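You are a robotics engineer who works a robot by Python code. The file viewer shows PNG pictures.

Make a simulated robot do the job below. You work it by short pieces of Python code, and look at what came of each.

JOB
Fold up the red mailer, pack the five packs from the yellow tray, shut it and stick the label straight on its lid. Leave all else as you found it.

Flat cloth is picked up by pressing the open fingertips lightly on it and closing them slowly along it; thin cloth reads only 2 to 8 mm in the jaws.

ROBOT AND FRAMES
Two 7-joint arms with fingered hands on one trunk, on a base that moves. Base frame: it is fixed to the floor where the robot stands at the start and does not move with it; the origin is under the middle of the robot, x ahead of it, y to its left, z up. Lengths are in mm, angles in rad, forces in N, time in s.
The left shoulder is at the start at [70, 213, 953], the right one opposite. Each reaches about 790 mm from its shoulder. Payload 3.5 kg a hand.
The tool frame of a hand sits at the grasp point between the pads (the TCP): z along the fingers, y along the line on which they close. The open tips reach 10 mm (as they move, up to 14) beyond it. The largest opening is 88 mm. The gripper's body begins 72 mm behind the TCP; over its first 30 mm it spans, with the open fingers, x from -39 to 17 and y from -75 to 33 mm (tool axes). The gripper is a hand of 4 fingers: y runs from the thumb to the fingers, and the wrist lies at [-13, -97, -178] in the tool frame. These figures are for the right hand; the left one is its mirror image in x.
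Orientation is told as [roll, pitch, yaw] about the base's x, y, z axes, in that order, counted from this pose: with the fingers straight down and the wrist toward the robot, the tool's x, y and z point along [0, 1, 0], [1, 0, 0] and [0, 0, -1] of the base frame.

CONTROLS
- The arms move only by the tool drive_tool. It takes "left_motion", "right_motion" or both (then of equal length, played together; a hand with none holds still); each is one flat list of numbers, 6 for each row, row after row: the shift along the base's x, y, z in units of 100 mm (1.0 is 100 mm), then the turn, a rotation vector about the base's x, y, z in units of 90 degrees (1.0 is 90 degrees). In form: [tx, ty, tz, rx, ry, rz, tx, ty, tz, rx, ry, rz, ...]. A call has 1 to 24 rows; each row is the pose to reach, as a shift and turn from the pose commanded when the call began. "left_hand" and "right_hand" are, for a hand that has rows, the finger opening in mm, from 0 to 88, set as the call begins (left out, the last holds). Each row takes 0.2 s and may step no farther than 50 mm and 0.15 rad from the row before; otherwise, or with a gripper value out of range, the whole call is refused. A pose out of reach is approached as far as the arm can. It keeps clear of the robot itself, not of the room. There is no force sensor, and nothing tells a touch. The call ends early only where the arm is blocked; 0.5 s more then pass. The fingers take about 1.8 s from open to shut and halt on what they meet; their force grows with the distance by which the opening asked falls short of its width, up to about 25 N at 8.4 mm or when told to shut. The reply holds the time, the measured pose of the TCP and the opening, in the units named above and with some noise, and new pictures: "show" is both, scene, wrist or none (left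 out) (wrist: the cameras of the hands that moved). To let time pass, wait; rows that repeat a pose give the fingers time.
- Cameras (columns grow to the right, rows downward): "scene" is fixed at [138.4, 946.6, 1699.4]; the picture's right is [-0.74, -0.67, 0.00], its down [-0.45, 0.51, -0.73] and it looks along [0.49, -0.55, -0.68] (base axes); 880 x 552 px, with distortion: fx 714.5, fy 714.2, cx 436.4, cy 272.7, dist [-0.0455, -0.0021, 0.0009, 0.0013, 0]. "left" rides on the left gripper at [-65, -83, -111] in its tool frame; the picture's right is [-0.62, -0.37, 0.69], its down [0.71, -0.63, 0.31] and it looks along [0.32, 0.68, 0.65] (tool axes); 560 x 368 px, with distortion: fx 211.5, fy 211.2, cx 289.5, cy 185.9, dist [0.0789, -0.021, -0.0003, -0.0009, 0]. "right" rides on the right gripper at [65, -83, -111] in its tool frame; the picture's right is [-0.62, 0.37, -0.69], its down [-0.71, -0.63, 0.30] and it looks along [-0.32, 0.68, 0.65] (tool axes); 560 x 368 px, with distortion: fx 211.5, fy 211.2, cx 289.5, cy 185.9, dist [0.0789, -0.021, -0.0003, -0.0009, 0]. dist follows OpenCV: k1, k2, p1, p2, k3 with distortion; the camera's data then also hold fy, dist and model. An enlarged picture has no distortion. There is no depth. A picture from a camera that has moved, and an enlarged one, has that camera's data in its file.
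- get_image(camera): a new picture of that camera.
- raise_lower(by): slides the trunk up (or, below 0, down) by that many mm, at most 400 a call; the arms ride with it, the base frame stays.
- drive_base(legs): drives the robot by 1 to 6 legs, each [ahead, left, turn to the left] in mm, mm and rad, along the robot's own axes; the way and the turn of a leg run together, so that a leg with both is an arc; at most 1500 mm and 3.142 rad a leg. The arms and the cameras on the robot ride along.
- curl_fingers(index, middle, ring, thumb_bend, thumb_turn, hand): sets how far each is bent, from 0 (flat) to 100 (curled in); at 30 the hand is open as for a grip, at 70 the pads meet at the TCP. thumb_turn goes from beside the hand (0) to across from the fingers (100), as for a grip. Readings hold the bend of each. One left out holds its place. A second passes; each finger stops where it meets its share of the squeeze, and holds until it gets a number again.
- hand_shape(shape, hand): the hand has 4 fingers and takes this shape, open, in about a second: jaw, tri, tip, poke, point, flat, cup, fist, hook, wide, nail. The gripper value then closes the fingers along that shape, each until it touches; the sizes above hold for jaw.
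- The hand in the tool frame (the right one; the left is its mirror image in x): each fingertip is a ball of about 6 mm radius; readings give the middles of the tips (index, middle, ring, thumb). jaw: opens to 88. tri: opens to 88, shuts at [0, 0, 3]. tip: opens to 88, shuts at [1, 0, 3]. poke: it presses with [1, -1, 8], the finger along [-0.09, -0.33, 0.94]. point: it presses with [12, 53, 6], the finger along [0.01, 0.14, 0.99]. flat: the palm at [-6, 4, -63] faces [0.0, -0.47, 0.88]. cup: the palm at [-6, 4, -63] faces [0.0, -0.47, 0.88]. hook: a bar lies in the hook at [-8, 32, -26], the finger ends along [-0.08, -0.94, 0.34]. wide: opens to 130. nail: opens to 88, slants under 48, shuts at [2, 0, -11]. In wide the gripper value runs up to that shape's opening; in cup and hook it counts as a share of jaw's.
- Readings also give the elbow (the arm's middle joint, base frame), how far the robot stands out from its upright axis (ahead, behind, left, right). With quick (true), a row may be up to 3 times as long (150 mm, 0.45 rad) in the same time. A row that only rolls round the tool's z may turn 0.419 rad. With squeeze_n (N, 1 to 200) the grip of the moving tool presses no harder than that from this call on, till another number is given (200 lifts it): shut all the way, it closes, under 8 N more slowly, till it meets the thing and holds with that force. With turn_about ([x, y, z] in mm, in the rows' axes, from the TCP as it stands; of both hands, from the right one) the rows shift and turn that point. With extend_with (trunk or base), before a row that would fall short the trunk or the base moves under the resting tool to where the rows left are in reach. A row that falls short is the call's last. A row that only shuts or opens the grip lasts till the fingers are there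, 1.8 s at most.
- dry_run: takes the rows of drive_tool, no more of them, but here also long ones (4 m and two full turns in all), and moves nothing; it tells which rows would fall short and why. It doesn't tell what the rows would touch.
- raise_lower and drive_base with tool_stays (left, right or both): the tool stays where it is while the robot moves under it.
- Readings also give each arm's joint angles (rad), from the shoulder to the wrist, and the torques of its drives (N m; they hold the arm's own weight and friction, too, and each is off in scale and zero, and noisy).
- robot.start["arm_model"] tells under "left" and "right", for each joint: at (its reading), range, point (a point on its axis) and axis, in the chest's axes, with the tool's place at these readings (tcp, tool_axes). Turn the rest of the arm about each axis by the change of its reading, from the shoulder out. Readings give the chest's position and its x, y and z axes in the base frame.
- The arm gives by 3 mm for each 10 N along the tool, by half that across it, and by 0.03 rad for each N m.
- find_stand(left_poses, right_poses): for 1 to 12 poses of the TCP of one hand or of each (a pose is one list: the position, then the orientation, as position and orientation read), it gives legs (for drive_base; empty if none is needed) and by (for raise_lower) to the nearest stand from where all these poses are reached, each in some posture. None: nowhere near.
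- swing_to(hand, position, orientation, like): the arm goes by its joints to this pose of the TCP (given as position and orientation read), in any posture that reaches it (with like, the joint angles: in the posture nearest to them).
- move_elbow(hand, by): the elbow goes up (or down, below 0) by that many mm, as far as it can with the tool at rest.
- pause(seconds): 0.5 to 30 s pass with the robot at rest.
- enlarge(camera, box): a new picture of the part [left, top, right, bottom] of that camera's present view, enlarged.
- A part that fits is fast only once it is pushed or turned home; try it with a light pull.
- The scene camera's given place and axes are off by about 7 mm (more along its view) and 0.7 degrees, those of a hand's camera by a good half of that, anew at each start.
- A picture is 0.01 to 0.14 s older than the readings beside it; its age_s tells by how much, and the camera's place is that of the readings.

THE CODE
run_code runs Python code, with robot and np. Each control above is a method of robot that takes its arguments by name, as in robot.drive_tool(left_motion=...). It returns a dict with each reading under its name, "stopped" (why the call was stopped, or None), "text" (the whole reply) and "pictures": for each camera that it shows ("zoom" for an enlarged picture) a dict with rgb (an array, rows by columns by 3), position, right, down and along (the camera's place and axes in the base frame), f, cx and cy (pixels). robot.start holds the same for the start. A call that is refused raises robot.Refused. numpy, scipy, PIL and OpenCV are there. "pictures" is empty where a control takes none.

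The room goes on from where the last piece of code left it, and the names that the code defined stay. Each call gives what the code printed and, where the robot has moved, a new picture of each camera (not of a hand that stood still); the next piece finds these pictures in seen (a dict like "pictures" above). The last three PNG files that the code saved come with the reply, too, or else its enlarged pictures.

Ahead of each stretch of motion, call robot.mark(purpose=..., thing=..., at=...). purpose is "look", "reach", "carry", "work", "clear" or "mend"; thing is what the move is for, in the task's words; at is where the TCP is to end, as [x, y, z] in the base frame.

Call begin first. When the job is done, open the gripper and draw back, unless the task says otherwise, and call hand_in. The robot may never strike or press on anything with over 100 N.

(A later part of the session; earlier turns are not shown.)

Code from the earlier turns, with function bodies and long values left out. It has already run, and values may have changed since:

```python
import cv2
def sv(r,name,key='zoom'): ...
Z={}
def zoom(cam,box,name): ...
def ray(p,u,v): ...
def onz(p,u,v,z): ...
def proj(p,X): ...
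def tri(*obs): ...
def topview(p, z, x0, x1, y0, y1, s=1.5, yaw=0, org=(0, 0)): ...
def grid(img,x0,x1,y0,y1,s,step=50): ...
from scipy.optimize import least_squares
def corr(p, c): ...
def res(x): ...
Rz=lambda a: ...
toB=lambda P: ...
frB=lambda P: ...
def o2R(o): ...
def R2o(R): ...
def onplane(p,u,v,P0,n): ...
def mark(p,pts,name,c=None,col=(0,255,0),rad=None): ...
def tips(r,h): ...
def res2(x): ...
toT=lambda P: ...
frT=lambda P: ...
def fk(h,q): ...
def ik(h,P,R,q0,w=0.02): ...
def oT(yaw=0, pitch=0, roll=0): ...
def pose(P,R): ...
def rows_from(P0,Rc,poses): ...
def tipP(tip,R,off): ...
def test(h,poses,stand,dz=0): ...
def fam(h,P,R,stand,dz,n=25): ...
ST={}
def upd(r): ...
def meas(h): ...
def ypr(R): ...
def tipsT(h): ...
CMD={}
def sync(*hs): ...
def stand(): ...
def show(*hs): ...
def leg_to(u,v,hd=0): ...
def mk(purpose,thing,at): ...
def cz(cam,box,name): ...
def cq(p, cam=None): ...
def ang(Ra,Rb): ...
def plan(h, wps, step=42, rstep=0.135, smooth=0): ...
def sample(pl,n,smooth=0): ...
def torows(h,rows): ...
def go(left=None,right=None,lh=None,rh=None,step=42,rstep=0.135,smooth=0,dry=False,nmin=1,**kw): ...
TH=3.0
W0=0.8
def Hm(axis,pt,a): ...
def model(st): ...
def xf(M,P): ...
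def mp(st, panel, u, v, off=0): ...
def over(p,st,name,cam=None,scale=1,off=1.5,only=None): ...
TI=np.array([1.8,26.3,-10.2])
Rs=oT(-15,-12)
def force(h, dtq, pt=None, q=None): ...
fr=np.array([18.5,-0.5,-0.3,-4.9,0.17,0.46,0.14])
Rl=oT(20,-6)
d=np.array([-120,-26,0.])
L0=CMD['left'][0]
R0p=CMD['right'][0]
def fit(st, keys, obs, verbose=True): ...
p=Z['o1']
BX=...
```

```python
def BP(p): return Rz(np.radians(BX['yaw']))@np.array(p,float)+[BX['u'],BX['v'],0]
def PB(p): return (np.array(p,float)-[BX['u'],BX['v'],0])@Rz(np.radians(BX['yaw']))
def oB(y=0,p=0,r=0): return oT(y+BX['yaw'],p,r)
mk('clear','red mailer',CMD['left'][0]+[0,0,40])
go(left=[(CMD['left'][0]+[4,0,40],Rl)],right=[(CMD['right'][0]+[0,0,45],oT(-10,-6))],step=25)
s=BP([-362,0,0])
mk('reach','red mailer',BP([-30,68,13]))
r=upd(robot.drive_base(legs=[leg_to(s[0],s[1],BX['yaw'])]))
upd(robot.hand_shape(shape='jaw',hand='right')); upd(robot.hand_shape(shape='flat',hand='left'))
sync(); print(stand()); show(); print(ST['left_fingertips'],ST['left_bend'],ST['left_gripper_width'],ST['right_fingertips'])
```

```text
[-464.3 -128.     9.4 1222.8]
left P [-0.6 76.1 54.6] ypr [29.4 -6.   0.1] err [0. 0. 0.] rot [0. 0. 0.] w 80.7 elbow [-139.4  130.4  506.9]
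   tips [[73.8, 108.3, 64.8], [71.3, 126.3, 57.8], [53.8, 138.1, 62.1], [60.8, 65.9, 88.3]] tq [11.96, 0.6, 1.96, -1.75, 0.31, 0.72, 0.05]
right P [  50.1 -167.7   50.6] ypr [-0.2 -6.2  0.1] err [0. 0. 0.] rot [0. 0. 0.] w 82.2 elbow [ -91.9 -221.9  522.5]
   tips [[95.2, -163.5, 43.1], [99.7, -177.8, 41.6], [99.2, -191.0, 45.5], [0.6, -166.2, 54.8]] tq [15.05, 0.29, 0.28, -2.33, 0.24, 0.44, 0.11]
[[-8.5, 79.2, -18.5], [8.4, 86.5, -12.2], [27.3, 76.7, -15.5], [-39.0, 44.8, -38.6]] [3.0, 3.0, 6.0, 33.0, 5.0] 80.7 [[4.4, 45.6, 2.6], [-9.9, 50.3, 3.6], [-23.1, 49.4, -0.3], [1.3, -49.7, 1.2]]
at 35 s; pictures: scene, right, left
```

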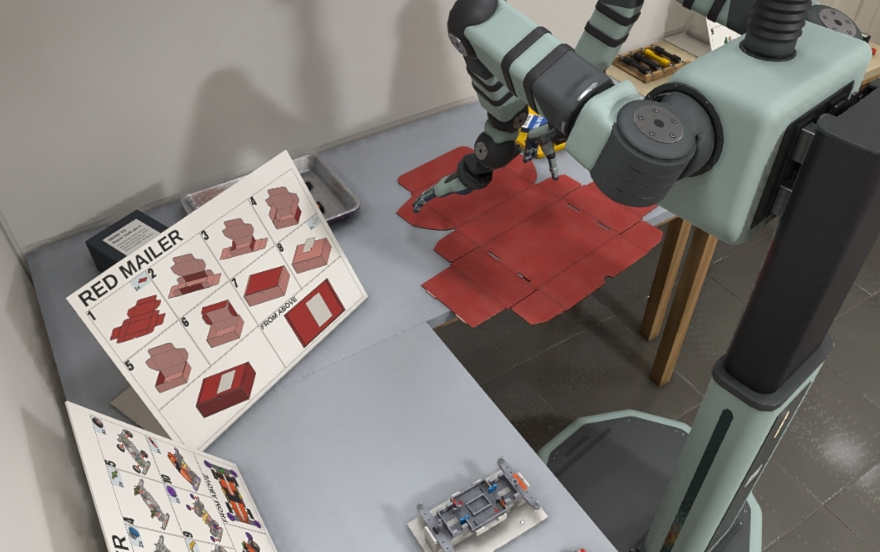

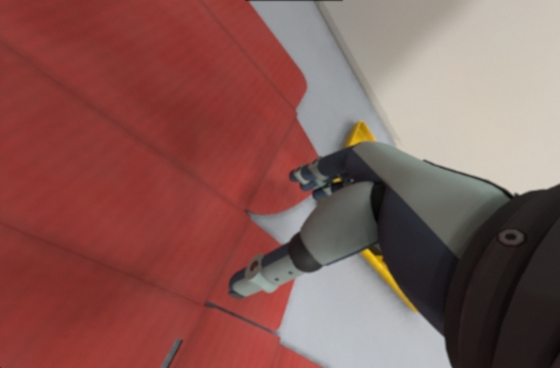

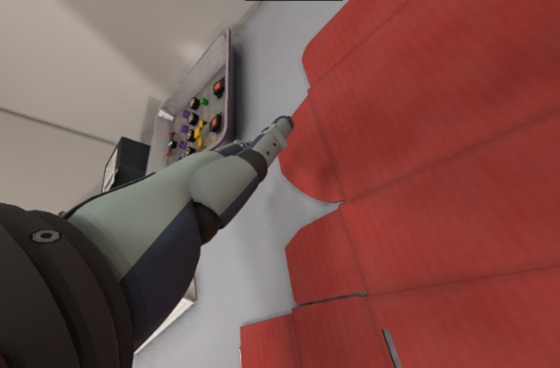

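```python
_model0=model
UE=-162.5
def model(st):
    out=_model0(st)
    if st.get('tilt') or st.get('roll'):
        M=Hm([0,-1,0],[UE,0,W0],st.get('tilt',0.))
        if st.get('roll'):
            B=out['base'][0]; M=M@B@Hm([1,0,0],[0,0,W0],st['roll'])@np.linalg.inv(B)
        out={k:(M@a,b) for k,(a,b) in out.items()}
    return out
FLT=np.array([[-8.5,79.2,-18.5],[8.4,86.5,-12.2],[27.3,76.7,-15.5],[-39,44.8,-38.6]])  # left hand
def jawtips(w): 
    y=w/2+6; return np.array([[-5,y,3],[8.5,y,3.4],[22.7,y,0],[0,-y,2.5]])
def caps(h,shape,w=88):
    C=[]; mcp=np.array([[-8,27,-60],[8,28,-62],[24,24,-60.]])
    if shape=='flat':
        for n,m,t in zip(('index','middle','ring'),mcp,FLT): C.append((n,m,t,8,6))
        C+=[('thumb',np.array([-30,10,-58.]),FLT[3],9,6),('thenar',np.array([-15,-20,-80.]),np.array([-30,10,-58.]),15,10)]
    else:
        t=jawtips(w); y=w/2+6
        for n,m,tt in zip(('index','middle','ring'),mcp,t):
            pip=np.array([(m[0]+tt[0])/2,0.45*y+22,-25.]); C+=[(n,m,pip,8,8),(n,pip,tt,7.5,6)]
        tm=np.array([0,-0.3*y-19,-40.]); C+=[('thumb',tm,t[3],9,6),('thenar',np.array([0,-18,-68.]),tm,15,10)]
    C+=[('palm',np.array([-3,16,-66.]),np.array([2,-35,-100.]),14,20),('palm',np.array([22,16,-66.]),np.array([22,-35,-100.]),14,20),
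        ('cuff',np.array([13,-55,-122.]),np.array([13,-97,-178.]),42,42),('cam',np.array([-65,-88,-117.]),np.array([-45,-75,-125.]),22,12)]
    s=np.array([1 if h=='left' else -1,1,1.]); out=[]
    for n,a,b,ra,rb in C:
        for t in np.linspace(0,1,9): out.append((n,(a+(b-a)*t)*s,ra+(rb-ra)*t))
    return out
BRD=np.array([[-51.2,302.9,0],[-204.5,675.5,0],[-78,740,265],[79.2,365.6,265.9]])
def polyd(P3,pt):
    a=P3[0]; e1=P3[1]-a; e1/=np.linalg.norm(e1); n=np.cross(e1,P3[-1]-a); n/=np.linalg.norm(n); e2=np.cross(n,e1)
    c=np.stack([(P3-a)@e1,(P3-a)@e2],1).astype(np.float32); d=pt-a
    return np.hypot(max(0,-cv2.pointPolygonTest(c,(float(d@e1),float(d@e2)),True)),d@n)
def clear(h,P,R,shape,st,w=88,lim=6,other=None):
    m=model(st); res={}
    H=[(n,P+R@c,r) for n,c,r in caps(h,shape,w)]
    def put(k,d): res[k]=min(res.get(k,1e9),d)
    for pn,(M,pts) in m.items():
        if pn.startswith('slot'): continue
        Mi=np.linalg.inv(M); c=pts[:,:2].astype(np.float32)
        for n,X,r in H:
            x=xf(Mi,X); dz=abs(x[2]-pts[0,2])
            if dz-r-1.5>lim: continue
            put(n+'/'+pn,np.hypot(max(0,-cv2.pointPolygonTest(c,(float(x[0]),float(x[1])),True)),max(0,dz-1.5))-r)
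    for n,X,r in H:
        d=polyd(BRD,X)-r
        if d<25: put(n+'/BOARD',d-100)
        du=0 if X[1]>243 else max(0,UE-X[0]); dv=max(0,243-X[1])
        put(n+'/table',np.hypot(min(du,dv) if X[0]<UE else 0,max(0,X[2]-W0))-r)
        if other is not None:
            for n2,c2,r2 in caps(*other[2:]):
                d=np.linalg.norm(other[0]+other[1]@c2-X)-r-r2
                if d<15: put(n+'/other '+n2,d-100)
    return {k:round(float(v+100 if ('BOARD' in k or 'other' in k) else v)) for k,v in res.items() if v<lim}
FM=FLT[1]
RT=np.array([0,-41,3.])
Rr=oB(20,0.5); Pr=tipP(BP([-68,68,9.3]),Rr,RT); print('R',PB(Pr))
def rock(P,R,a):
    M=Hm([0,-1,0],[UE,0,W0],a); return xf(M,P),M[:3,:3]@R
oth=(*rock(Pr,Rr,12),'right','jaw',70)
Rw_=oB(-52,10)
for tip,st in [([228,196,12],BX),([228,196,12],dict(BX,tilt=6)),([228,196,12],dict(BX,tilt=12)),([238,170,12],dict(BX,tilt=12)),([248,148,12],dict(BX,tilt=12))]:
    print(tip,clear('left',tipP(BP(tip),Rw_,FM),Rw_,'flat',st,other=oth))
Lw=[(tipP(BP([228,200,45]),Rw_,FM),Rw_),(tipP(BP([228,196,13]),Rw_,FM),Rw_,15)]
Rw=[(Pr+[0,0,22],Rr),(Pr+[0,0,1],Rr,8)]
go(left=Lw,right=Rw,dry=True)
```

```text
R [-29.5  82.   12.7]
[228, 196, 12] {'middle/table': 5, 'cuff/BOARD': 15}
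[228, 196, 12] {'middle/table': 5, 'cuff/BOARD': 15}
[228, 196, 12] {'middle/table': 5, 'cuff/BOARD': 15}
[238, 170, 12] {'middle/table': 5}
[248, 148, 12] {'index/DL': 4, 'middle/table': 5}
12 rows: every row is in reach
at 35 s; pictures: scene
```

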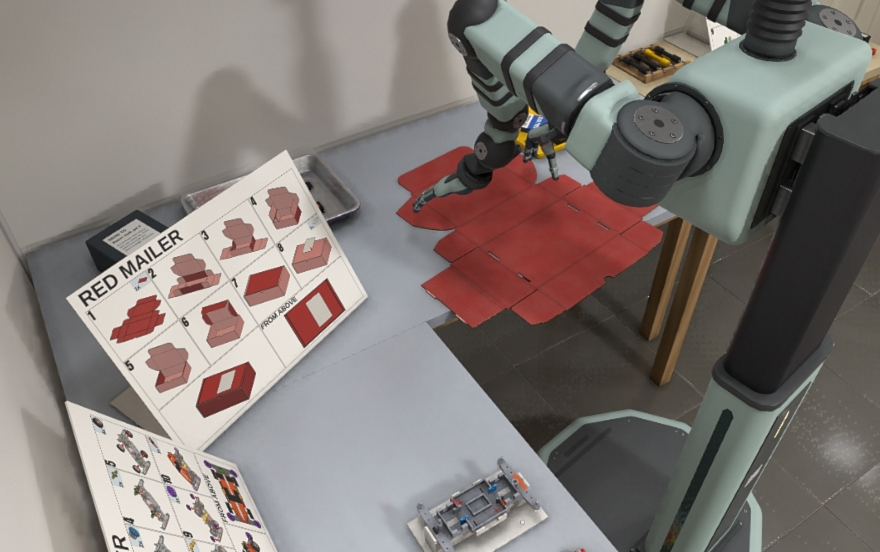

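```python
Rw_=oB(-47,10)
print(clear('left',tipP(BP([230,192,12]),Rw_,FM),Rw_,'flat',dict(BX,tilt=8)))
Lw=[(tipP(BP([230,194,45]),Rw_,FM),Rw_),(tipP(BP([230,192,13]),Rw_,FM),Rw_,15)]
Rw=[(Pr+[0,0,22],Rr),(Pr+[0,0,1.5],Rr,8)]
mk('reach','red mailer',Pr)
go(left=Lw,right=Rw,rh=70); show(); print(PB(tipsT('right')),PB(tipsT('left')))
RT=np.array(ST['right_fingertips'][3]); th0=BP([-68,68,9.3]); e=meas('right')[0]-CMD['right'][0]
def rockpose(a,press):
    t,_=rock(th0,Rr,a); R=rock(th0,Rr,a*4/3)[1]; return (tipP(t-[0,0,press]-e,R,RT),R,3)
mk('work','red mailer lid',rockpose(12,2.5)[0])
go(right=[rockpose(a,min(2.5,a/2)) for a in(3,6,9,12)],rstep=0.06); show('right')
over(cz('scene',[360,130,660,350],'o1'),dict(BX,tilt=12),'o1')
```

```text
{'middle/table': 5}
left P [ 17.9 198.8 -14.3] ypr [-38.   10.3   0.1] err [ 0.4  0.4 -0.3] rot [-0.1 -0.2  0. ] w 0.0 elbow [-181.   254.8  397. ]
   tips [[71.6, 144.2, 21.2], [90.5, 154.1, 17.2], [96.1, 172.7, 20.4], [27.2, 147.3, 33.3]] tq [11.92, 0.16, -0.34, -2.18, -0.65, 0.41, 0.01]
right P [-152.2    6.8   13.1] ypr [28.7  0.4  0.1] err [-1.3  2.1 -1.1] rot [ 0.1  0.1 -0.3] w 71.6 elbow [-107.4 -188.7  370.6]
   tips [[-119.1, 31.1, 9.8], [-112.2, 19.1, 10.3], [-105.2, 6.8, 13.0], [-188.5, -13.6, 10.3]] tq [11.23, -2.13, 3.97, 0.44, 0.13, 0.24, 0.11]
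[[  6.1 103.1   9.8]
 [ 11.   90.2  10.3]
 [ 16.1  76.9  13. ]
 [-69.4  69.9  10.3]] [[212.2 185.   21.2]
 [232.4 191.8  17.2]
 [240.8 209.3  20.4]
 [168.7 195.   33.3]]
right P [-154.5    3.6   16.5] ypr [29.8 14.2 -7.8] err [-1.7  0.3  1.2] rot [-0.   0.3 -0.2] w 67.4 elbow [-140.3 -273.8  250.7]
   tips [[-122.7, 28.3, 22.8], [-116.1, 15.5, 24.6], [-109.0, 4.0, 29.8], [-188.7, -16.2, 3.2]] tq [8.92, -2.61, 3.45, 1.59, -0.02, 0.41, 0.01]
at 42 s; pictures: scene, right, left, o1.png
```

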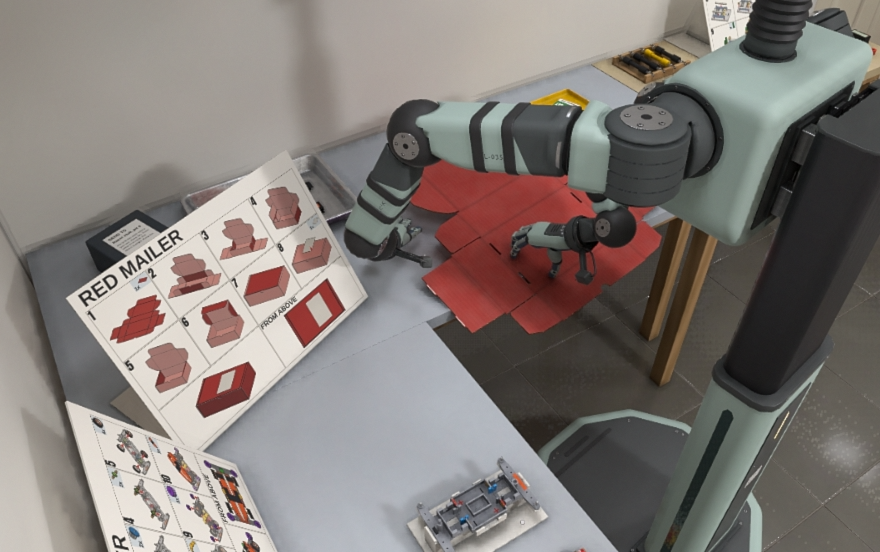

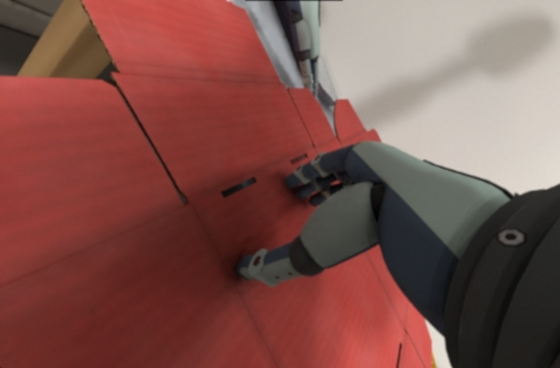

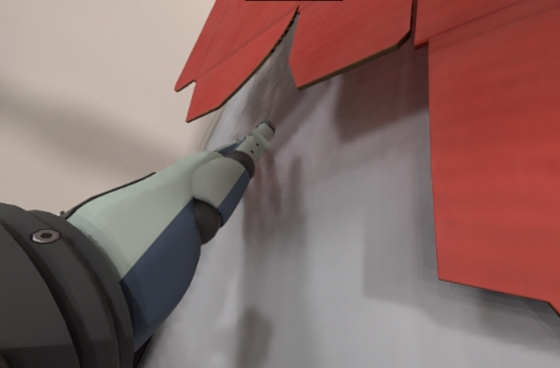

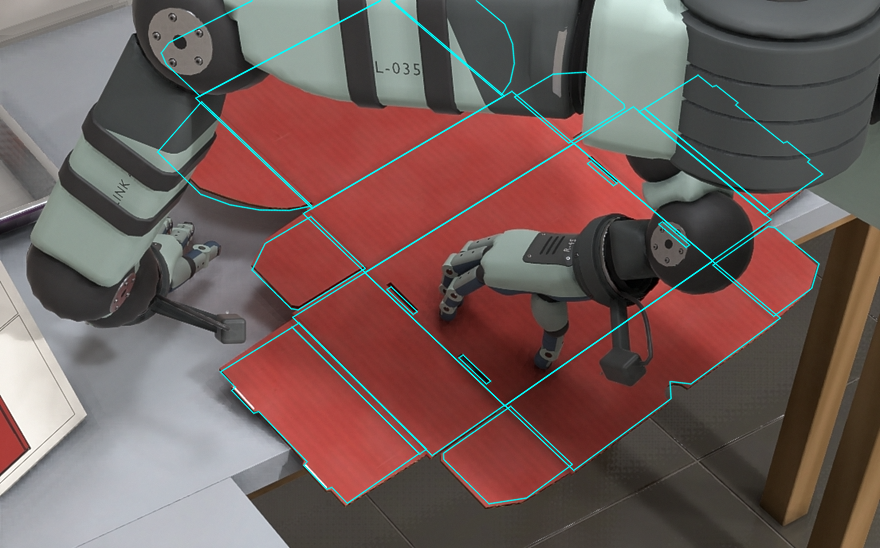

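```python
print(ST['left_fingertips']); FLT=np.array(ST['left_fingertips']); FM=FLT[1]; FI=FLT[0]
p=dict(seen['left'],cam='left')
B2=fit(dict(BX,tilt=12),['tilt','K','u','v'],[(p,'DL',(270.5,173,-1.5),(187,122)),(p,'KL',(131.5,189.5,-1.5),(299,89)),(p,'IL',(71,271),(439,279)),(Z['o1'],'base',(40.5,114.3),(403,298)),(Z['o1'],'base',(-40.5,114.3),(476,370)),(Z['o1'],'IL',(-70.5,271),(346,504))])
over(p,B2,'o3',None,1.6,off=-1.5)
def lidpose(th,r,v,yaw,pitch=10,roll=0,gap=7.5,tip=None):
    R=oB(yaw,pitch,roll); X=mp(dict(BX,K=th),'K',78+r,v,-gap); return (tipP(X,R,FM if tip is None else tip),R)
for tip in ([245,150,10],[252,135,10],[256,125,10]):
    R=oB(-50,13); print(tip,clear('left',tipP(BP(tip),R,FM),R,'flat',B2))
for a in [(15,175,125,-52,13,0,38),(30,170,120,-62,13,0,32),(45,165,112,-75,13,0,28),(60,160,105,-85,12,0,27),(75,155,100,-90,10,0,27),(90,150,100,-92,10,0,27),(106,150,100,-95,10,0,26)]:
    P,R=lidpose(*a); print(a,clear('left',P,R,'flat',dict(BX,K=a[0]),other=(Pr,Rr,'right','jaw',70)))
```

```text
[[-10.0, 81.0, -21.4], [9.4, 89.0, -15.9], [27.5, 82.6, -20.3], [-34.9, 46.8, -39.9]]
{'u': -108.8, 'v': -72.1, 'yaw': 9.0, 'F': 0.3, 'tilt': 14.6, 'K': -1.4} 
res mm [[-0.3, 0.3], [0.5, 0.1], [0.8, -0.3], [-0.1, -0.6], [-1.1, -0.8], [0.5, 0.3]]
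[245, 150, 10] {'middle/table': 3}
[252, 135, 10] {'middle/table': 3}
[256, 125, 10] {'palm/DL': 5, 'middle/table': 3}
(15, 175, 125, -52, 13, 0, 38) {'index/DL': -8, 'middle/DL': -8, 'ring/DL': 4, 'thumb/DL': -8, 'palm/DL': 2, 'middle/table': 4}
(30, 170, 120, -62, 13, 0, 32) {'index/DL': -7, 'middle/DL': -8, 'ring/DL': -1, 'thumb/DL': 3}
(45, 165, 112, -75, 13, 0, 28) {'index/D': 5, 'index/DL': -7, 'middle/DL': -8, 'ring/DL': 1}
(60, 160, 105, -85, 12, 0, 27) {'index/D': 1, 'index/DL': -7, 'middle/DL': -5, 'palm/DL': 0}
(75, 155, 100, -90, 10, 0, 27) {'index/D': 0, 'index/DL': -8, 'palm/DL': -5}
(90, 150, 100, -92, 10, 0, 27) {'index/D': 0, 'index/DL': 0, 'thumb/DL': 2, 'thenar/DL': 6, 'palm/DL': 4}
(106, 150, 100, -95, 10, 0, 26) {'index/D': 2, 'index/DL': 2, 'thumb/DL': -7, 'thenar/DL': 5}
at 42 s; pictures: o3.png
```

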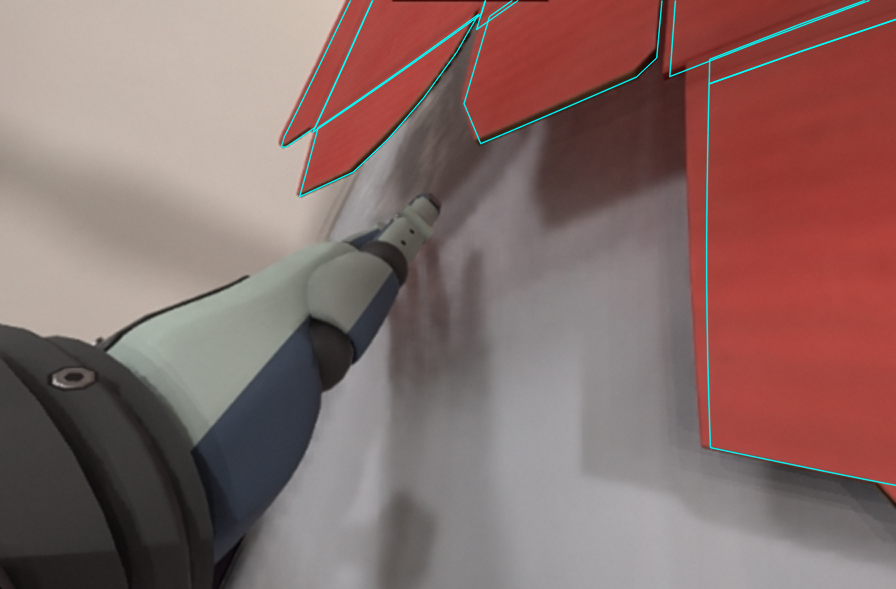

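```python
R=oB(-50,14); Pl=tipP(BP([256,124,11]),R,FM); print(clear('left',Pl,R,'flat',B2))
Rr=oB(25,0.5); Pr=BP([2,-28,12.7])
Pm,Rm=rock(Pr,Rr,13)
Lw=[(Pl,R,25)]
Rw=[(CMD['right'][0]+[0,0,18],CMD['right'][1]),(Pm+[0,0,14],Rm),(Pm+[0,0,1],Rm,8)]+[(*rock(Pr,Rr,a),5) for a in (9,5,0)]+[(Pr-[0,0,3.5],Rr,2.5)]
go(left=Lw,right=Rw,dry=True)
mk('reach','red mailer lid',Pl)
go(left=Lw)
mk('work','red mailer',Pr)
go(right=Rw,rstep=0.08); show(); print(PB(tipsT('right')),PB(tipsT('left')))
over(cz('scene',[360,130,660,350],'o1'),dict(BX,K=22),'o1')
```

```text
{'palm/DL': 5, 'middle/table': 4}
10 rows: every row is in reach
left P [ 56.3 139.7 -26. ] ypr [-40.6  14.1  -0.1] err [ 0.3  1.9 -0. ] rot [-0.1 -0.   0.4] w 0.0 elbow [-173.2  223.9  368.8]
   tips [[106.0, 83.7, 15.6], [125.0, 93.2, 11.1], [131.3, 111.7, 13.8], [62.1, 89.9, 23.9]] tq [13.06, 0.35, 1.27, -3.22, -1.1, 0.46, 0.1]
right P [-102.1  -98.1   12.3] ypr [33.7  0.9  0.1] err [0.5 0.9 3.1] rot [ 0.3 -0.2 -0.3] w 70.8 elbow [ -67.6 -267.3  434. ]
   tips [[-70.8, -70.9, 9.8], [-63.3, -84.0, 9.5], [-55.0, -93.7, 13.1], [-136.5, -121.3, 8.6]] tq [9.62, -1.16, 1.55, 0.69, -0.29, -0.44, 0.09]
[[ 37.8  -5.2   9.8]
 [ 43.2 -19.3   9.5]
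 [ 49.9 -30.2  13.1]
 [-34.9 -44.7   8.6]] [[236.7 119.9  15.6]
 [256.9 126.3  11.1]
 [266.  143.5  13.8]
 [194.3 132.8  23.9]]
at 45 s; pictures: scene, right, left, o1.png
```

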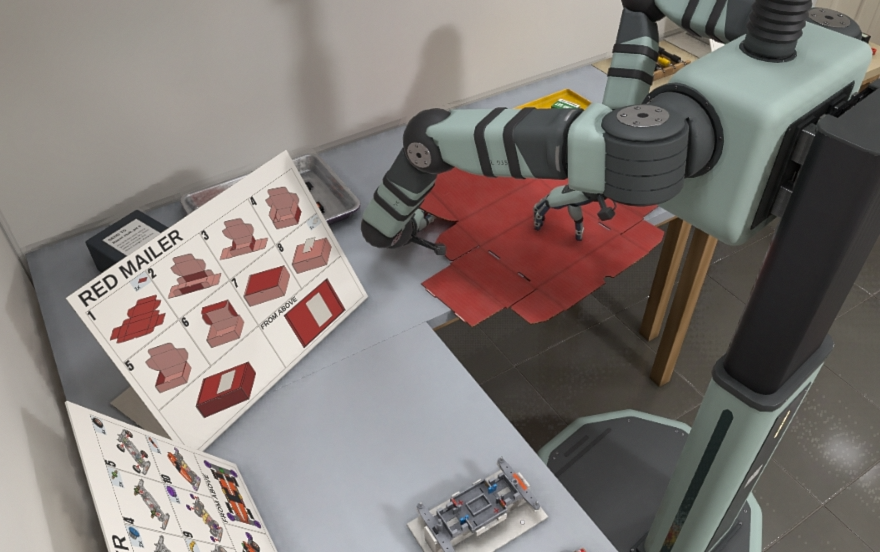

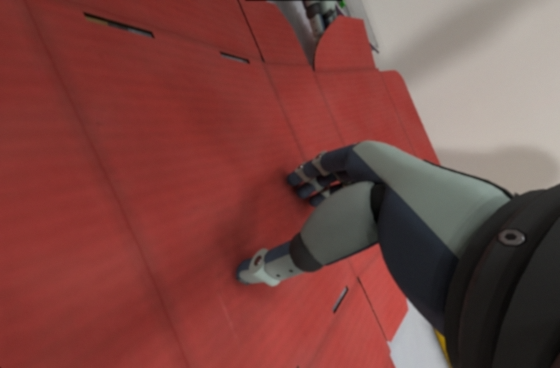

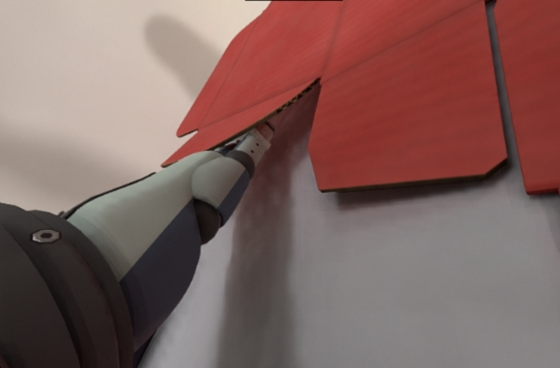

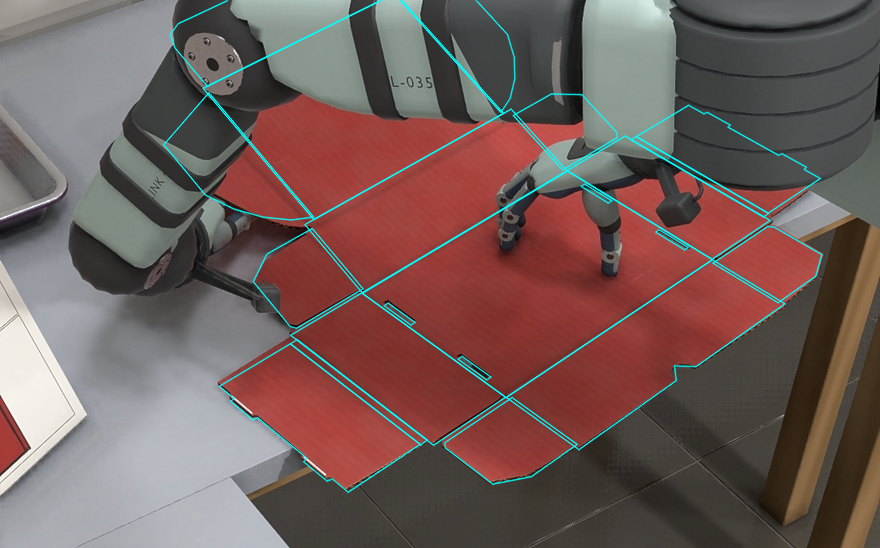

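```python
p=dict(seen['left'],cam='left'); pr=dict(seen['right'],cam='right'); s=Z['o1']
BX=fit(dict(BX,K=15),['u','v','yaw','K','D','DL'],[(p,'DL',(270.5,173,-1.5),(161,166)),(p,'KL',(131.5,189.5,-1.5),(322,192)),(p,'D',(300,109.5,-1.5),(178,136)),(p,'K',(152,119,1.5),(319,78)),
 (s,'base',(40.5,114.3),(398,311)),(s,'base',(-40.5,114.3),(473,366)),(s,'IL',(-70.5,271),(346,489)),(s,'IL',(71,271),(218,384)),(s,'base',(-40.5,-114.3),(670,239))])
over(p,BX,'o3',None,1.6,off=-1.5); over(pr,BX,'o2',None,1.6)
def autogap(fn,st,h='left',shape='flat',pans=None,g0=30):
    g=g0
    for _ in range(8):
        P,R=fn(g); c=clear(h,P,R,shape,st,lim=25); c={k:v for k,v in c.items() if k.split('/')[1] in pans}
        d=min(c.values()) if c else 25
        if d==0: break
        g-=d
    return g
WP=[]
for a in [(26,172,120,-58,18),(40,168,112,-72,20),(55,162,104,-84,20),(70,158,100,-90,18),(85,155,100,-92,15),(97,155,100,-96,12),(108,155,100,-100,10)]:
    st=dict(BX,K=a[0],D=0,DL=6); g=autogap(lambda g:lidpose(*a,0,g),st,pans=('D','DL','K','KL','T'))
    P,R=lidpose(*a,0,g); WP.append((P,R,22)); print(a,g,clear('left',P,R,'flat',st,other=(Pr,Rr,'right','jaw',70)))
print(clear('right',Pr,Rr,'jaw',dict(BX,K=110,D=0),w=70,lim=15))
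go(left=WP,dry=True)
```

```text
{'u': -107.1, 'v': -72.3, 'yaw': 9.2, 'F': 0.3, 'K': 15.3, 'D': 2.8, 'DL': 8.4} 
res mm [[-4.5, 6.3], [-0.4, 1.0], [6.7, -8.4], [-4.5, 2.5], [0.4, 1.0], [0.4, 0.1], [1.5, 1.0], [0.7, 0.7], [0.2, -1.2]]
(26, 172, 120, -58, 18) 48 {'index/DL': 1, 'thumb/DL': 0, 'thenar/DL': 6, 'palm/DL': 1}
(40, 168, 112, -72, 20) 51 {'thumb/DL': 0, 'thenar/DL': 6, 'cuff/BOARD': 15}
(55, 162, 104, -84, 20) 49 {'thumb/DL': 0, 'cuff/BOARD': 19}
(70, 158, 100, -90, 18) 48 {'thumb/DL': 0}
(85, 155, 100, -92, 15) 47 {'thumb/DL': 0}
(97, 155, 100, -96, 12) 40 {'thumb/DL': 0}
(108, 155, 100, -100, 10) 32 {'thumb/DL': 0}
{'index/base': 0, 'middle/base': 0, 'ring/base': 3, 'thumb/base': 0, 'middle/K': 13, 'ring/K': 8, 'palm/K': 15, 'middle/D': 12, 'ring/D': 10, 'palm/D': 10, 'index/table': 3, 'middle/table': 3, 'ring/table': 6, 'thumb/table': 3}
12 rows: every row is in reach
at 45 s; pictures: scene, o3.png, o2.png
```

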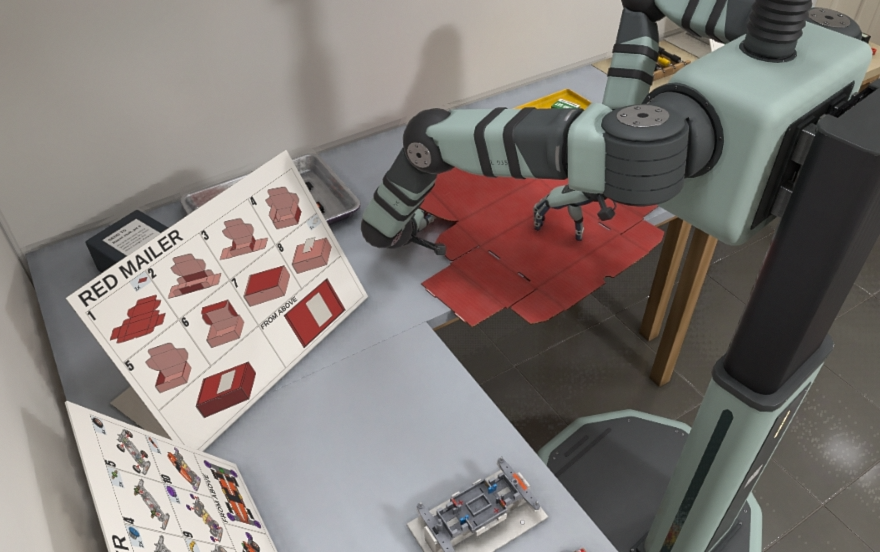

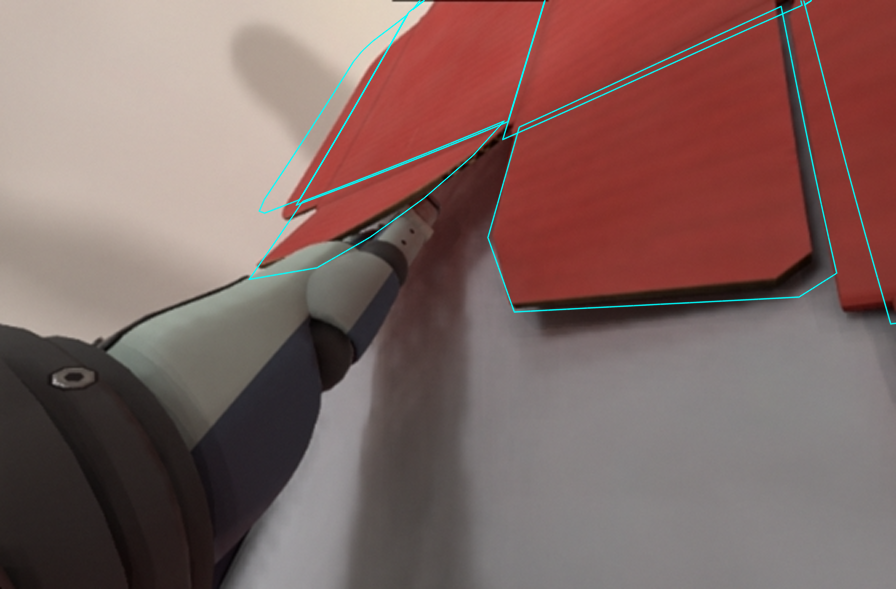

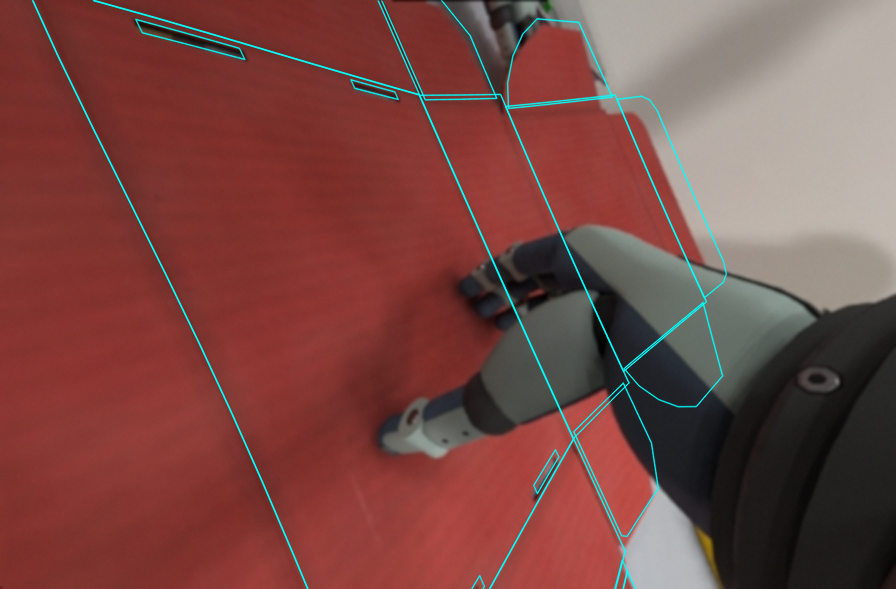

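```python
BX=fit(dict(BX,K=15,D=0,DL=20),['u','v','yaw','K','D','DL'],[(p,'DL',(270.5,173,-1.5),(161,166)),(p,'KL',(131.5,189.5,-1.5),(322,192)),(p,'D',(300,109.5,-1.5),(197,130)),(p,'K',(152,119,1.5),(319,78)),
 (pr,'DL',(215,173),(540/1.6,27/1.6)),(pr,'DL',(270.5,173),(580/1.6,32/1.6)),(pr,'D',(300,109.5),(605/1.6,111/1.6)),
 (s,'base',(40.5,114.3),(398,311)),(s,'base',(-40.5,114.3),(473,366)),(s,'IL',(-70.5,271),(346,489)),(s,'IL',(71,271),(218,384)),(s,'base',(-40.5,-114.3),(670,239))])
print(clear('left',*meas('left'),'flat',BX))
def needDL(P,R,st):
    for d in range(0,60,3):
        c=clear('left',P,R,'flat',dict(st,DL=d),lim=0)
        if not any(k.endswith('/DL') for k in c): return d
for th,opts in [(26,[(172,105,-55,18,0),(172,95,-55,22,0)]),(40,[(168,90,-65,22,0),(168,70,-72,22,0),(168,90,-70,22,-20)]),(55,[(165,65,-80,22,0),(165,90,-80,20,-30)]),(70,[(160,60,-88,20,0),(160,60,-88,15,-15)]),(85,[(155,58,-90,15,0)]),(100,[(155,58,-92,10,0)]),(110,[(155,58,-95,10,0)])]:
  for a in opts:
    st=dict(BX,K=th,D=0,DL=0); g=autogap(lambda g:lidpose(th,*a,g),st,pans=('D','K','KL','T'))
    P,R=lidpose(th,*a,g); d=needDL(P,R,st); print(th,a,g,'DL',d,clear('left',P,R,'flat',dict(st,DL=d),other=(Pr,Rr,'right','jaw',70)))
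```

```text
{'u': -109.1, 'v': -73.5, 'yaw': 8.1, 'F': 0.3, 'K': 12.8, 'D': 2.0, 'DL': 15.7} 
res mm [[1.2, 1.6], [0.5, -0.7], [1.3, 0.9], [-2.2, 2.7], [1.4, -1.5], [0.3, 0.3], [1.1, -2.0], [1.6, 0.3], [0.5, -0.0], [-0.7, -0.5], [0.6, -1.9], [3.6, 0.8]]
{'index/DL': 3, 'thumb/DL': 2, 'middle/table': 4}
Traceback (most recent call last):
  File "code37", line 37, in clear
    m=model(st); res={}
  File "code37", line 5, in model
    out=_model0(st)
  File "code25", line 18, in model
    add('D'+n,D@Hm([s,0,0],[0,s*108,zc],g('D'+n)),[(154,s*108),(161,s*126),(175,s*145),(193,s*161),(215,s*173),(270.5,s*173),(294,s*108)])
                ~~^^^^^^^^^^^^^^^^^^^^^^^^^^^^^^^
  File "code25", line 4, in Hm
    R=Rot.from_rotvec(np.radians(a)*np.array(axis,float)).as_matrix(); M=np.eye(4); M[:3,:3]=R; M[:3,3]=np.array(pt)-R@np.array(pt); return M
                      ~~~~~~~~~~^^^
TypeError: loop of ufunc does not support argument 0 of type NoneType which has no callable radians method
at 45 s; pictures: none, as the robot has not moved
```

```python
BX.update(u=-108,v=-72.5,yaw=9.0)
def needDL(P,R,st):
    for d in range(0,60,3):
        c=clear('left',P,R,'flat',dict(st,DL=d),lim=-1)
        if not any(k.endswith('/DL') for k in c): return d
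    return 60
for th,opts in [(26,[(172,105,-55,18,0),(172,85,-55,22,0)]),(40,[(168,75,-65,22,0),(168,60,-72,25,0),(168,90,-70,22,-20)]),(55,[(165,58,-80,25,0),(165,90,-80,20,-30)]),(70,[(160,55,-88,20,0),(160,55,-88,15,-15)]),(85,[(155,55,-90,15,0)]),(100,[(155,55,-92,10,0)]),(110,[(155,55,-95,10,0)])]:
  for a in opts:
    st=dict(BX,K=th,D=0,DL=0); g=autogap(lambda g:lidpose(th,*a,g),st,pans=('D','K','KL','T'))
    P,R=lidpose(th,*a,g); d=needDL(P,R,st); print(th,a,g,'DL',d,clear('left',P,R,'flat',dict(st,DL=d),other=(Pr,Rr,'right','jaw',70)))
```

```text
26 (172, 105, -55, 18, 0) 26 DL 60 {'index/D': 0, 'index/DL': 1, 'thumb/DL': -4}
26 (172, 85, -55, 22, 0) 46 DL 24 {'thumb/D': 0, 'thumb/DL': 1, 'thenar/DL': 0, 'palm/DL': 1}
40 (168, 75, -65, 22, 0) 55 DL 21 {'thumb/D': 0, 'thumb/DL': 0, 'thenar/DL': 0, 'palm/DL': 4}
40 (168, 60, -72, 25, 0) 51 DL 15 {'thumb/D': 0, 'thumb/DL': 0, 'thenar/DL': 0, 'palm/DL': 3}
40 (168, 90, -70, 22, -20) 30 DL 54 {'index/D': 0, 'index/DL': 1, 'thumb/DL': -1, 'cuff/BOARD': 19}
55 (165, 58, -80, 25, 0) 37 DL 60 {'index/D': 0, 'thumb/D': 0, 'index/DL': 1, 'thumb/DL': -7}
55 (165, 90, -80, 20, -30) 27 DL 0 {'index/D': 0, 'index/DL': -1, 'thumb/DL': 2, 'thenar/DL': 2, 'palm/DL': -1}
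70 (160, 55, -88, 20, 0) 33 DL 60 {'index/D': 0, 'thumb/D': 4, 'index/DL': 1, 'thumb/DL': -7}
70 (160, 55, -88, 15, -15) 27 DL 60 {'index/D': 0, 'index/DL': 1, 'thumb/DL': -7}
85 (155, 55, -90, 15, 0) 29 DL 60 {'index/D': 0, 'index/DL': 1, 'thumb/DL': -7}
100 (155, 55, -92, 10, 0) 47 DL 0 {'thumb/D': 0, 'thumb/DL': 1, 'thenar/DL': 4}
110 (155, 55, -95, 10, 0) 40 DL 0 {'thumb/D': 0, 'thumb/DL': 1}
at 45 s; pictures: none, as the robot has not moved
```

```python
def touch(h,shape,R,off,st,pan,uv,side=-1,w=88,pans=None,grow=0):
    # pose with the tool point `off` over (u,v) of the panel, backed off along its normal till the hand just touches that side
    m=model(st); M=m[pan][0]; n=M[:3,2]*side; P=tipP(mp(st,pan,*uv),R,off); best=(-1e9,None)
    for pn in pans or (pan,):
        Mi=np.linalg.inv(m[pn][0]); c=m[pn][1][:,:2].astype(np.float32)
        for nm,cc,r in caps(h,shape,w):
            x=xf(Mi,P+R@cc); dout=max(0,-cv2.pointPolygonTest(c,(float(x[0]),float(x[1])),True)-grow)
            if dout<r:
                need=np.sqrt(r*r-dout*dout)+1.5-side*(x[2]-W0-TH/2)
                if need>best[0]: best=(need,nm)
    return P+n*best[0],best
WP=[]
for th,r_,v_,y,pi,ro in [(24,172,112,-55,18,-8),(36,168,98,-66,22,-18),(50,165,90,-78,22,-30),(65,160,88,-86,20,-40),(80,156,88,-90,16,-50),(94,154,88,-92,12,-56),(106,152,88,-94,8,-60)]:
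    st=dict(BX,K=th,D=0,DL=0); R=oB(y,pi,ro)
    P,b=touch('left','flat',R,FM,st,'D',(78+r_,v_),grow=12 if v_>95 else 0); d=needDL(P,R,st)
    WP.append((P,R,24)); print(th,b,'DL',d,clear('left',P,R,'flat',dict(st,DL=d),other=(Pr,Rr,'right','jaw',70)))
go(left=WP,dry=True)
```

```text
24 (np.float64(28.44629003208014), 'index') DL 45 {'index/D': 6, 'thumb/DL': 0}
36 (np.float64(31.48647042859582), 'index') DL 45 {'index/D': 4, 'index/DL': 4, 'thumb/DL': -1, 'cuff/BOARD': 13}
50 (np.float64(27.07535063534781), 'index') DL 3 {'index/D': 0, 'index/DL': 0, 'thumb/DL': -1, 'thenar/DL': 0, 'palm/DL': 1}
65 (np.float64(24.044897637623574), 'index') DL 27 {'index/D': 0, 'index/DL': 2, 'thumb/DL': 0}
80 (np.float64(18.31926807754957), 'index') DL 9 {'index/D': 0, 'index/DL': 3, 'thumb/DL': 0}
94 (np.float64(12.167160869856726), 'index') DL 0 {'index/D': 0, 'middle/D': 5, 'index/DL': 4, 'thumb/DL': 4}
106 (np.float64(7.500000000000019), 'middle') DL 0 {'index/D': 1, 'middle/D': 0, 'index/DL': 5}
14 rows: left hand would fall short: row 6, 7, 8, 9, 10, 11 (row 6: the arm is stretched; short by 5.0 mm and 0.052 rad; another posture of the arm reaches the last pose; with extend_with the robot looks for a place from which the rows are in reach)
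at 45 s; pictures: scene
```

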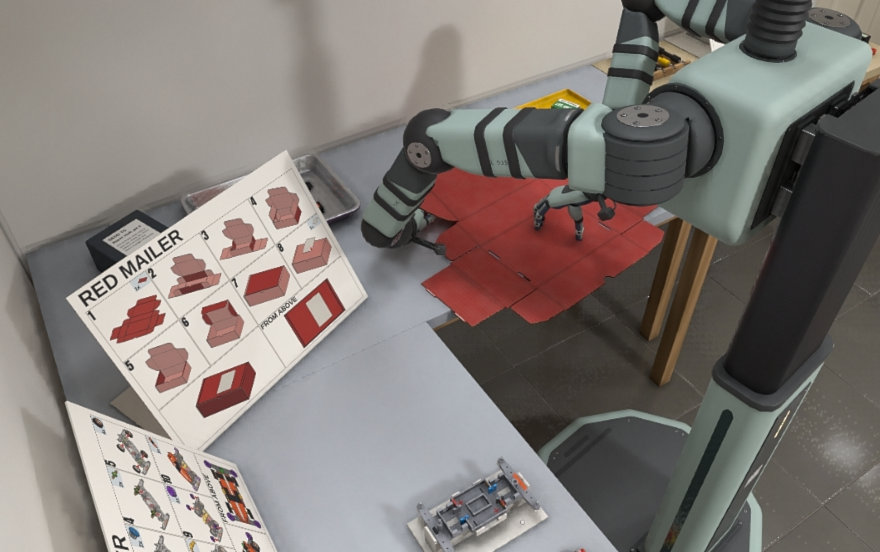

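```python
FT=FLT[3]; WP=[]
for th,r_,v_,y,pi,ro in [(22,116,116,-52,18,3),(32,116,106,-60,22,3),(45,122,100,-70,22,0),(60,130,97,-80,20,0),(75,135,95,-86,15,0),(90,138,95,-88,10,0),(104,138,95,-88,5,0)]:
    st=dict(BX,K=th,D=0,DL=0); R=oB(y,pi,ro)
    P,b=touch('left','flat',R,FT,st,'D',(78+r_,v_),grow=10); d=needDL(P,R,st)
    WP.append((P,R,22)); print(th,b,'DL',d,clear('left',P,R,'flat',dict(st,DL=d),other=(Pr,Rr,'right','jaw',70)))
go(left=WP,dry=True)
```

```text
22 (np.float64(9.552772052192259), 'thumb') DL 24 {'thumb/D': 4, 'thumb/DL': 3, 'thenar/DL': 2, 'palm/DL': 1}
32 (np.float64(13.018331508667767), 'thumb') DL 18 {'thumb/D': 4, 'thumb/DL': 2, 'thenar/DL': 0, 'palm/DL': 0}
45 (np.float64(13.3567413004712), 'thumb') DL 15 {'thumb/D': 3, 'thumb/DL': 2, 'thenar/DL': 1, 'palm/DL': 5}
60 (np.float64(11.329758510336891), 'thumb') DL 9 {'thumb/D': 2, 'thumb/DL': 1, 'thenar/DL': 0}
75 (np.float64(9.365289764629246), 'thumb') DL 3 {'thumb/D': 1, 'thumb/DL': 0, 'thenar/DL': -1}
90 (np.float64(7.499999999999997), 'thumb') DL 0 {'thumb/D': 0, 'thumb/DL': 0, 'thenar/DL': 0}
104 (np.float64(7.500000000000019), 'thumb') DL 0 {'thumb/D': 0, 'thumb/DL': 2, 'thenar/DL': 3}
11 rows: every row is in reach
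at 45 s; pictures: scene
```

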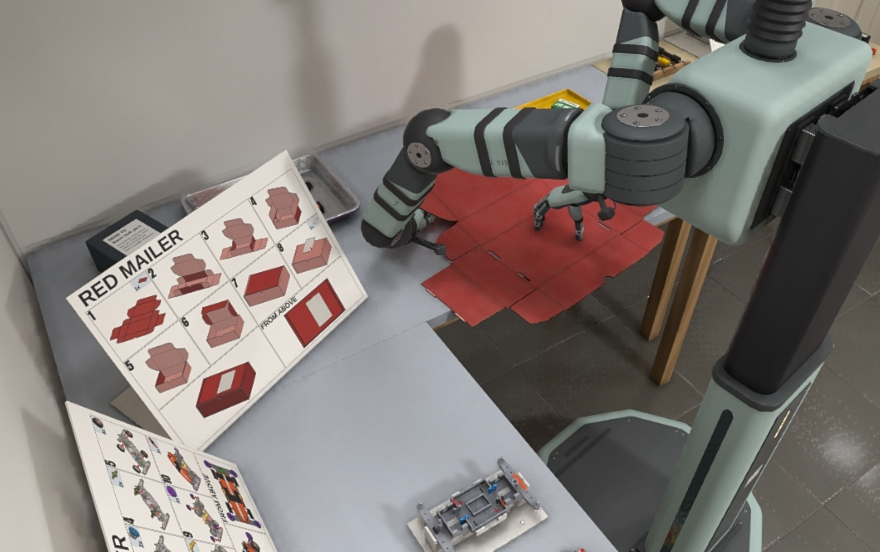

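```python
mk('work','red mailer back wall',WP[-1][0])
go(left=WP,rstep=0.1); show(); print(PB(tipsT('right')),PB(tipsT('left')))
over(cz('scene',[360,110,660,350],'o1'),dict(BX,K=104,D=0,DL=8),'o1')
```

```text
left P [-46.1  77.8  95.2] ypr [-78.5   5.   -0.1] err [-0.5 -0.6  1. ] rot [-0.1  0.1  0.5] w 0.0 elbow [-142.7  146.1  508.2]
   tips [[-40.2, -2.4, 124.6], [-19.5, -5.8, 118.8], [-3.1, 4.4, 122.6], [-69.5, 28.0, 139.1]] tq [11.1, 0.26, -1.63, -1.55, -0.63, -0.68, -0.08]
right P [-102.4  -98.    12.3] ypr [33.7  1.   0.1] err [0.3 1.1 3.1] rot [ 0.3 -0.4 -0.3] w 69.4 elbow [ -67.6 -267.3  434. ]
   tips [[-71.1, -70.7, 9.9], [-63.1, -82.8, 8.9], [-55.2, -93.5, 13.2], [-138.1, -122.0, 9.9]] tq [10.0, -0.67, 1.45, 0.65, 0.14, -0.77, 0.12]
[[ 36.7  -4.    9.9]
 [ 42.7 -17.2   8.9]
 [ 48.8 -29.   13.2]
 [-37.5 -44.2   9.9]] [[ 77.9  58.6 124.6]
 [ 97.8  52.  118.8]
 [115.6  59.6 122.6]
 [ 53.7  93.2 139.1]]
at 48 s; pictures: scene, left, o1.png
```

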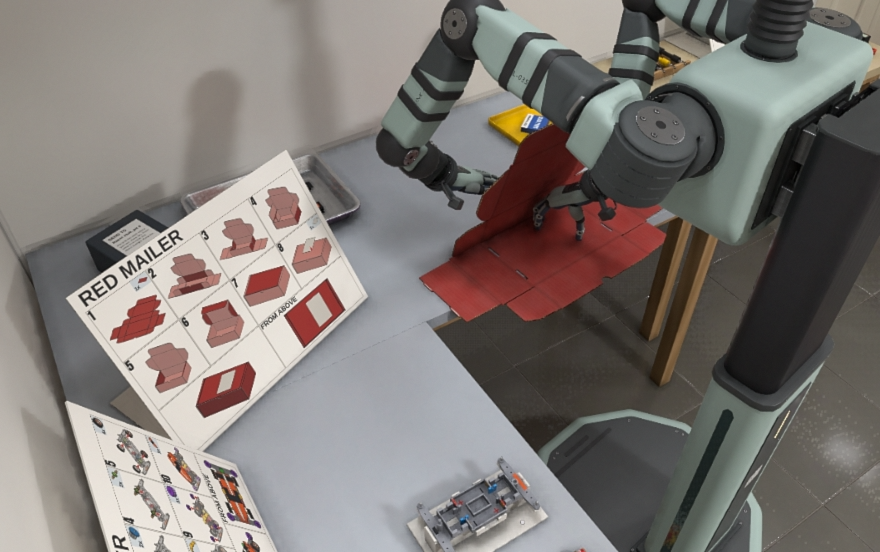

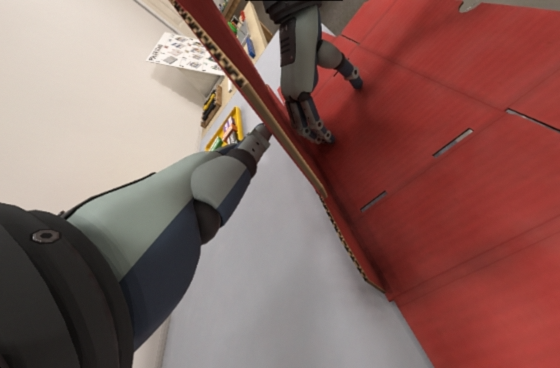

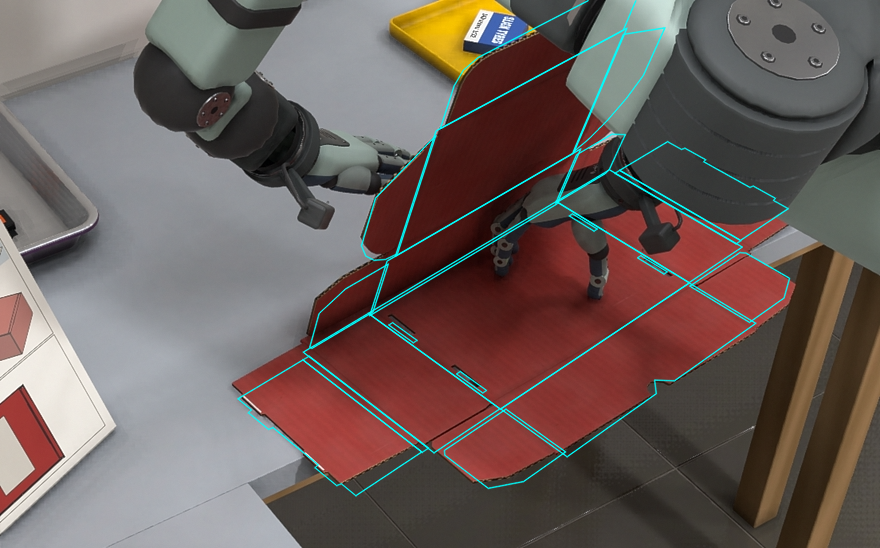

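```python
s=Z['o1']; p=dict(seen['left'],cam='left')
B2=fit(dict(BX,K=104,D=0,DL=8),['u','v','yaw','K','D','roll'],[(s,'base',(40.5,114.3),(400,324)),(s,'base',(-40.5,114.3),(466,374)),(s,'IL',(-70.5,271),(339,485)),(s,'IL',(71,271),(232,384)),(s,'FR',(-132,-189.5),(794,284)),(s,'FL',(-132,189.5),(476,481)),(s,'D',(300,109.5),(437,128)),(s,'K',(152,119),(383,259)),(s,'KL',(131.5,189.5),(314,300)),
 (p,'base',(40.5,114.3),(374,202)),(p,'base',(-40.5,114.3),(453,143))])
print('F',force('left',np.array(ST['left_joint torques'])-np.array([11.1,0.26,-1.0,-1.55,-0.63,-0.2,0.0])))
R=oB(-88,8); P,b=touch('left','flat',R,FT,dict(BX,K=78,D=0),'D',(78+125,112),grow=10)
mk('clear','red mailer back wall',P)
go(left=[(P,R,22)]); 
over(cz('scene',[360,110,660,350],'o1'),dict(B2,K=85,D=0,DL=8),'o1')
```

```text
{'u': -105.5, 'v': -75.5, 'yaw': 6.1, 'F': 0.3, 'K': 104.4, 'D': 1.3, 'DL': 8, 'roll': -0.0} 
res mm [[0.6, 0.7], [-0.6, 1.6], [1.9, -1.0], [0.1, 0.2], [-0.3, -0.3], [-1.7, 0.3], [-0.1, 0.1], [2.5, -4.8], [1.4, 2.3], [0.1, 2.2], [0.8, 1.9]]
F [ 2.  -1.4 -1.8]
at 49 s; pictures: scene, left, o1.png
```

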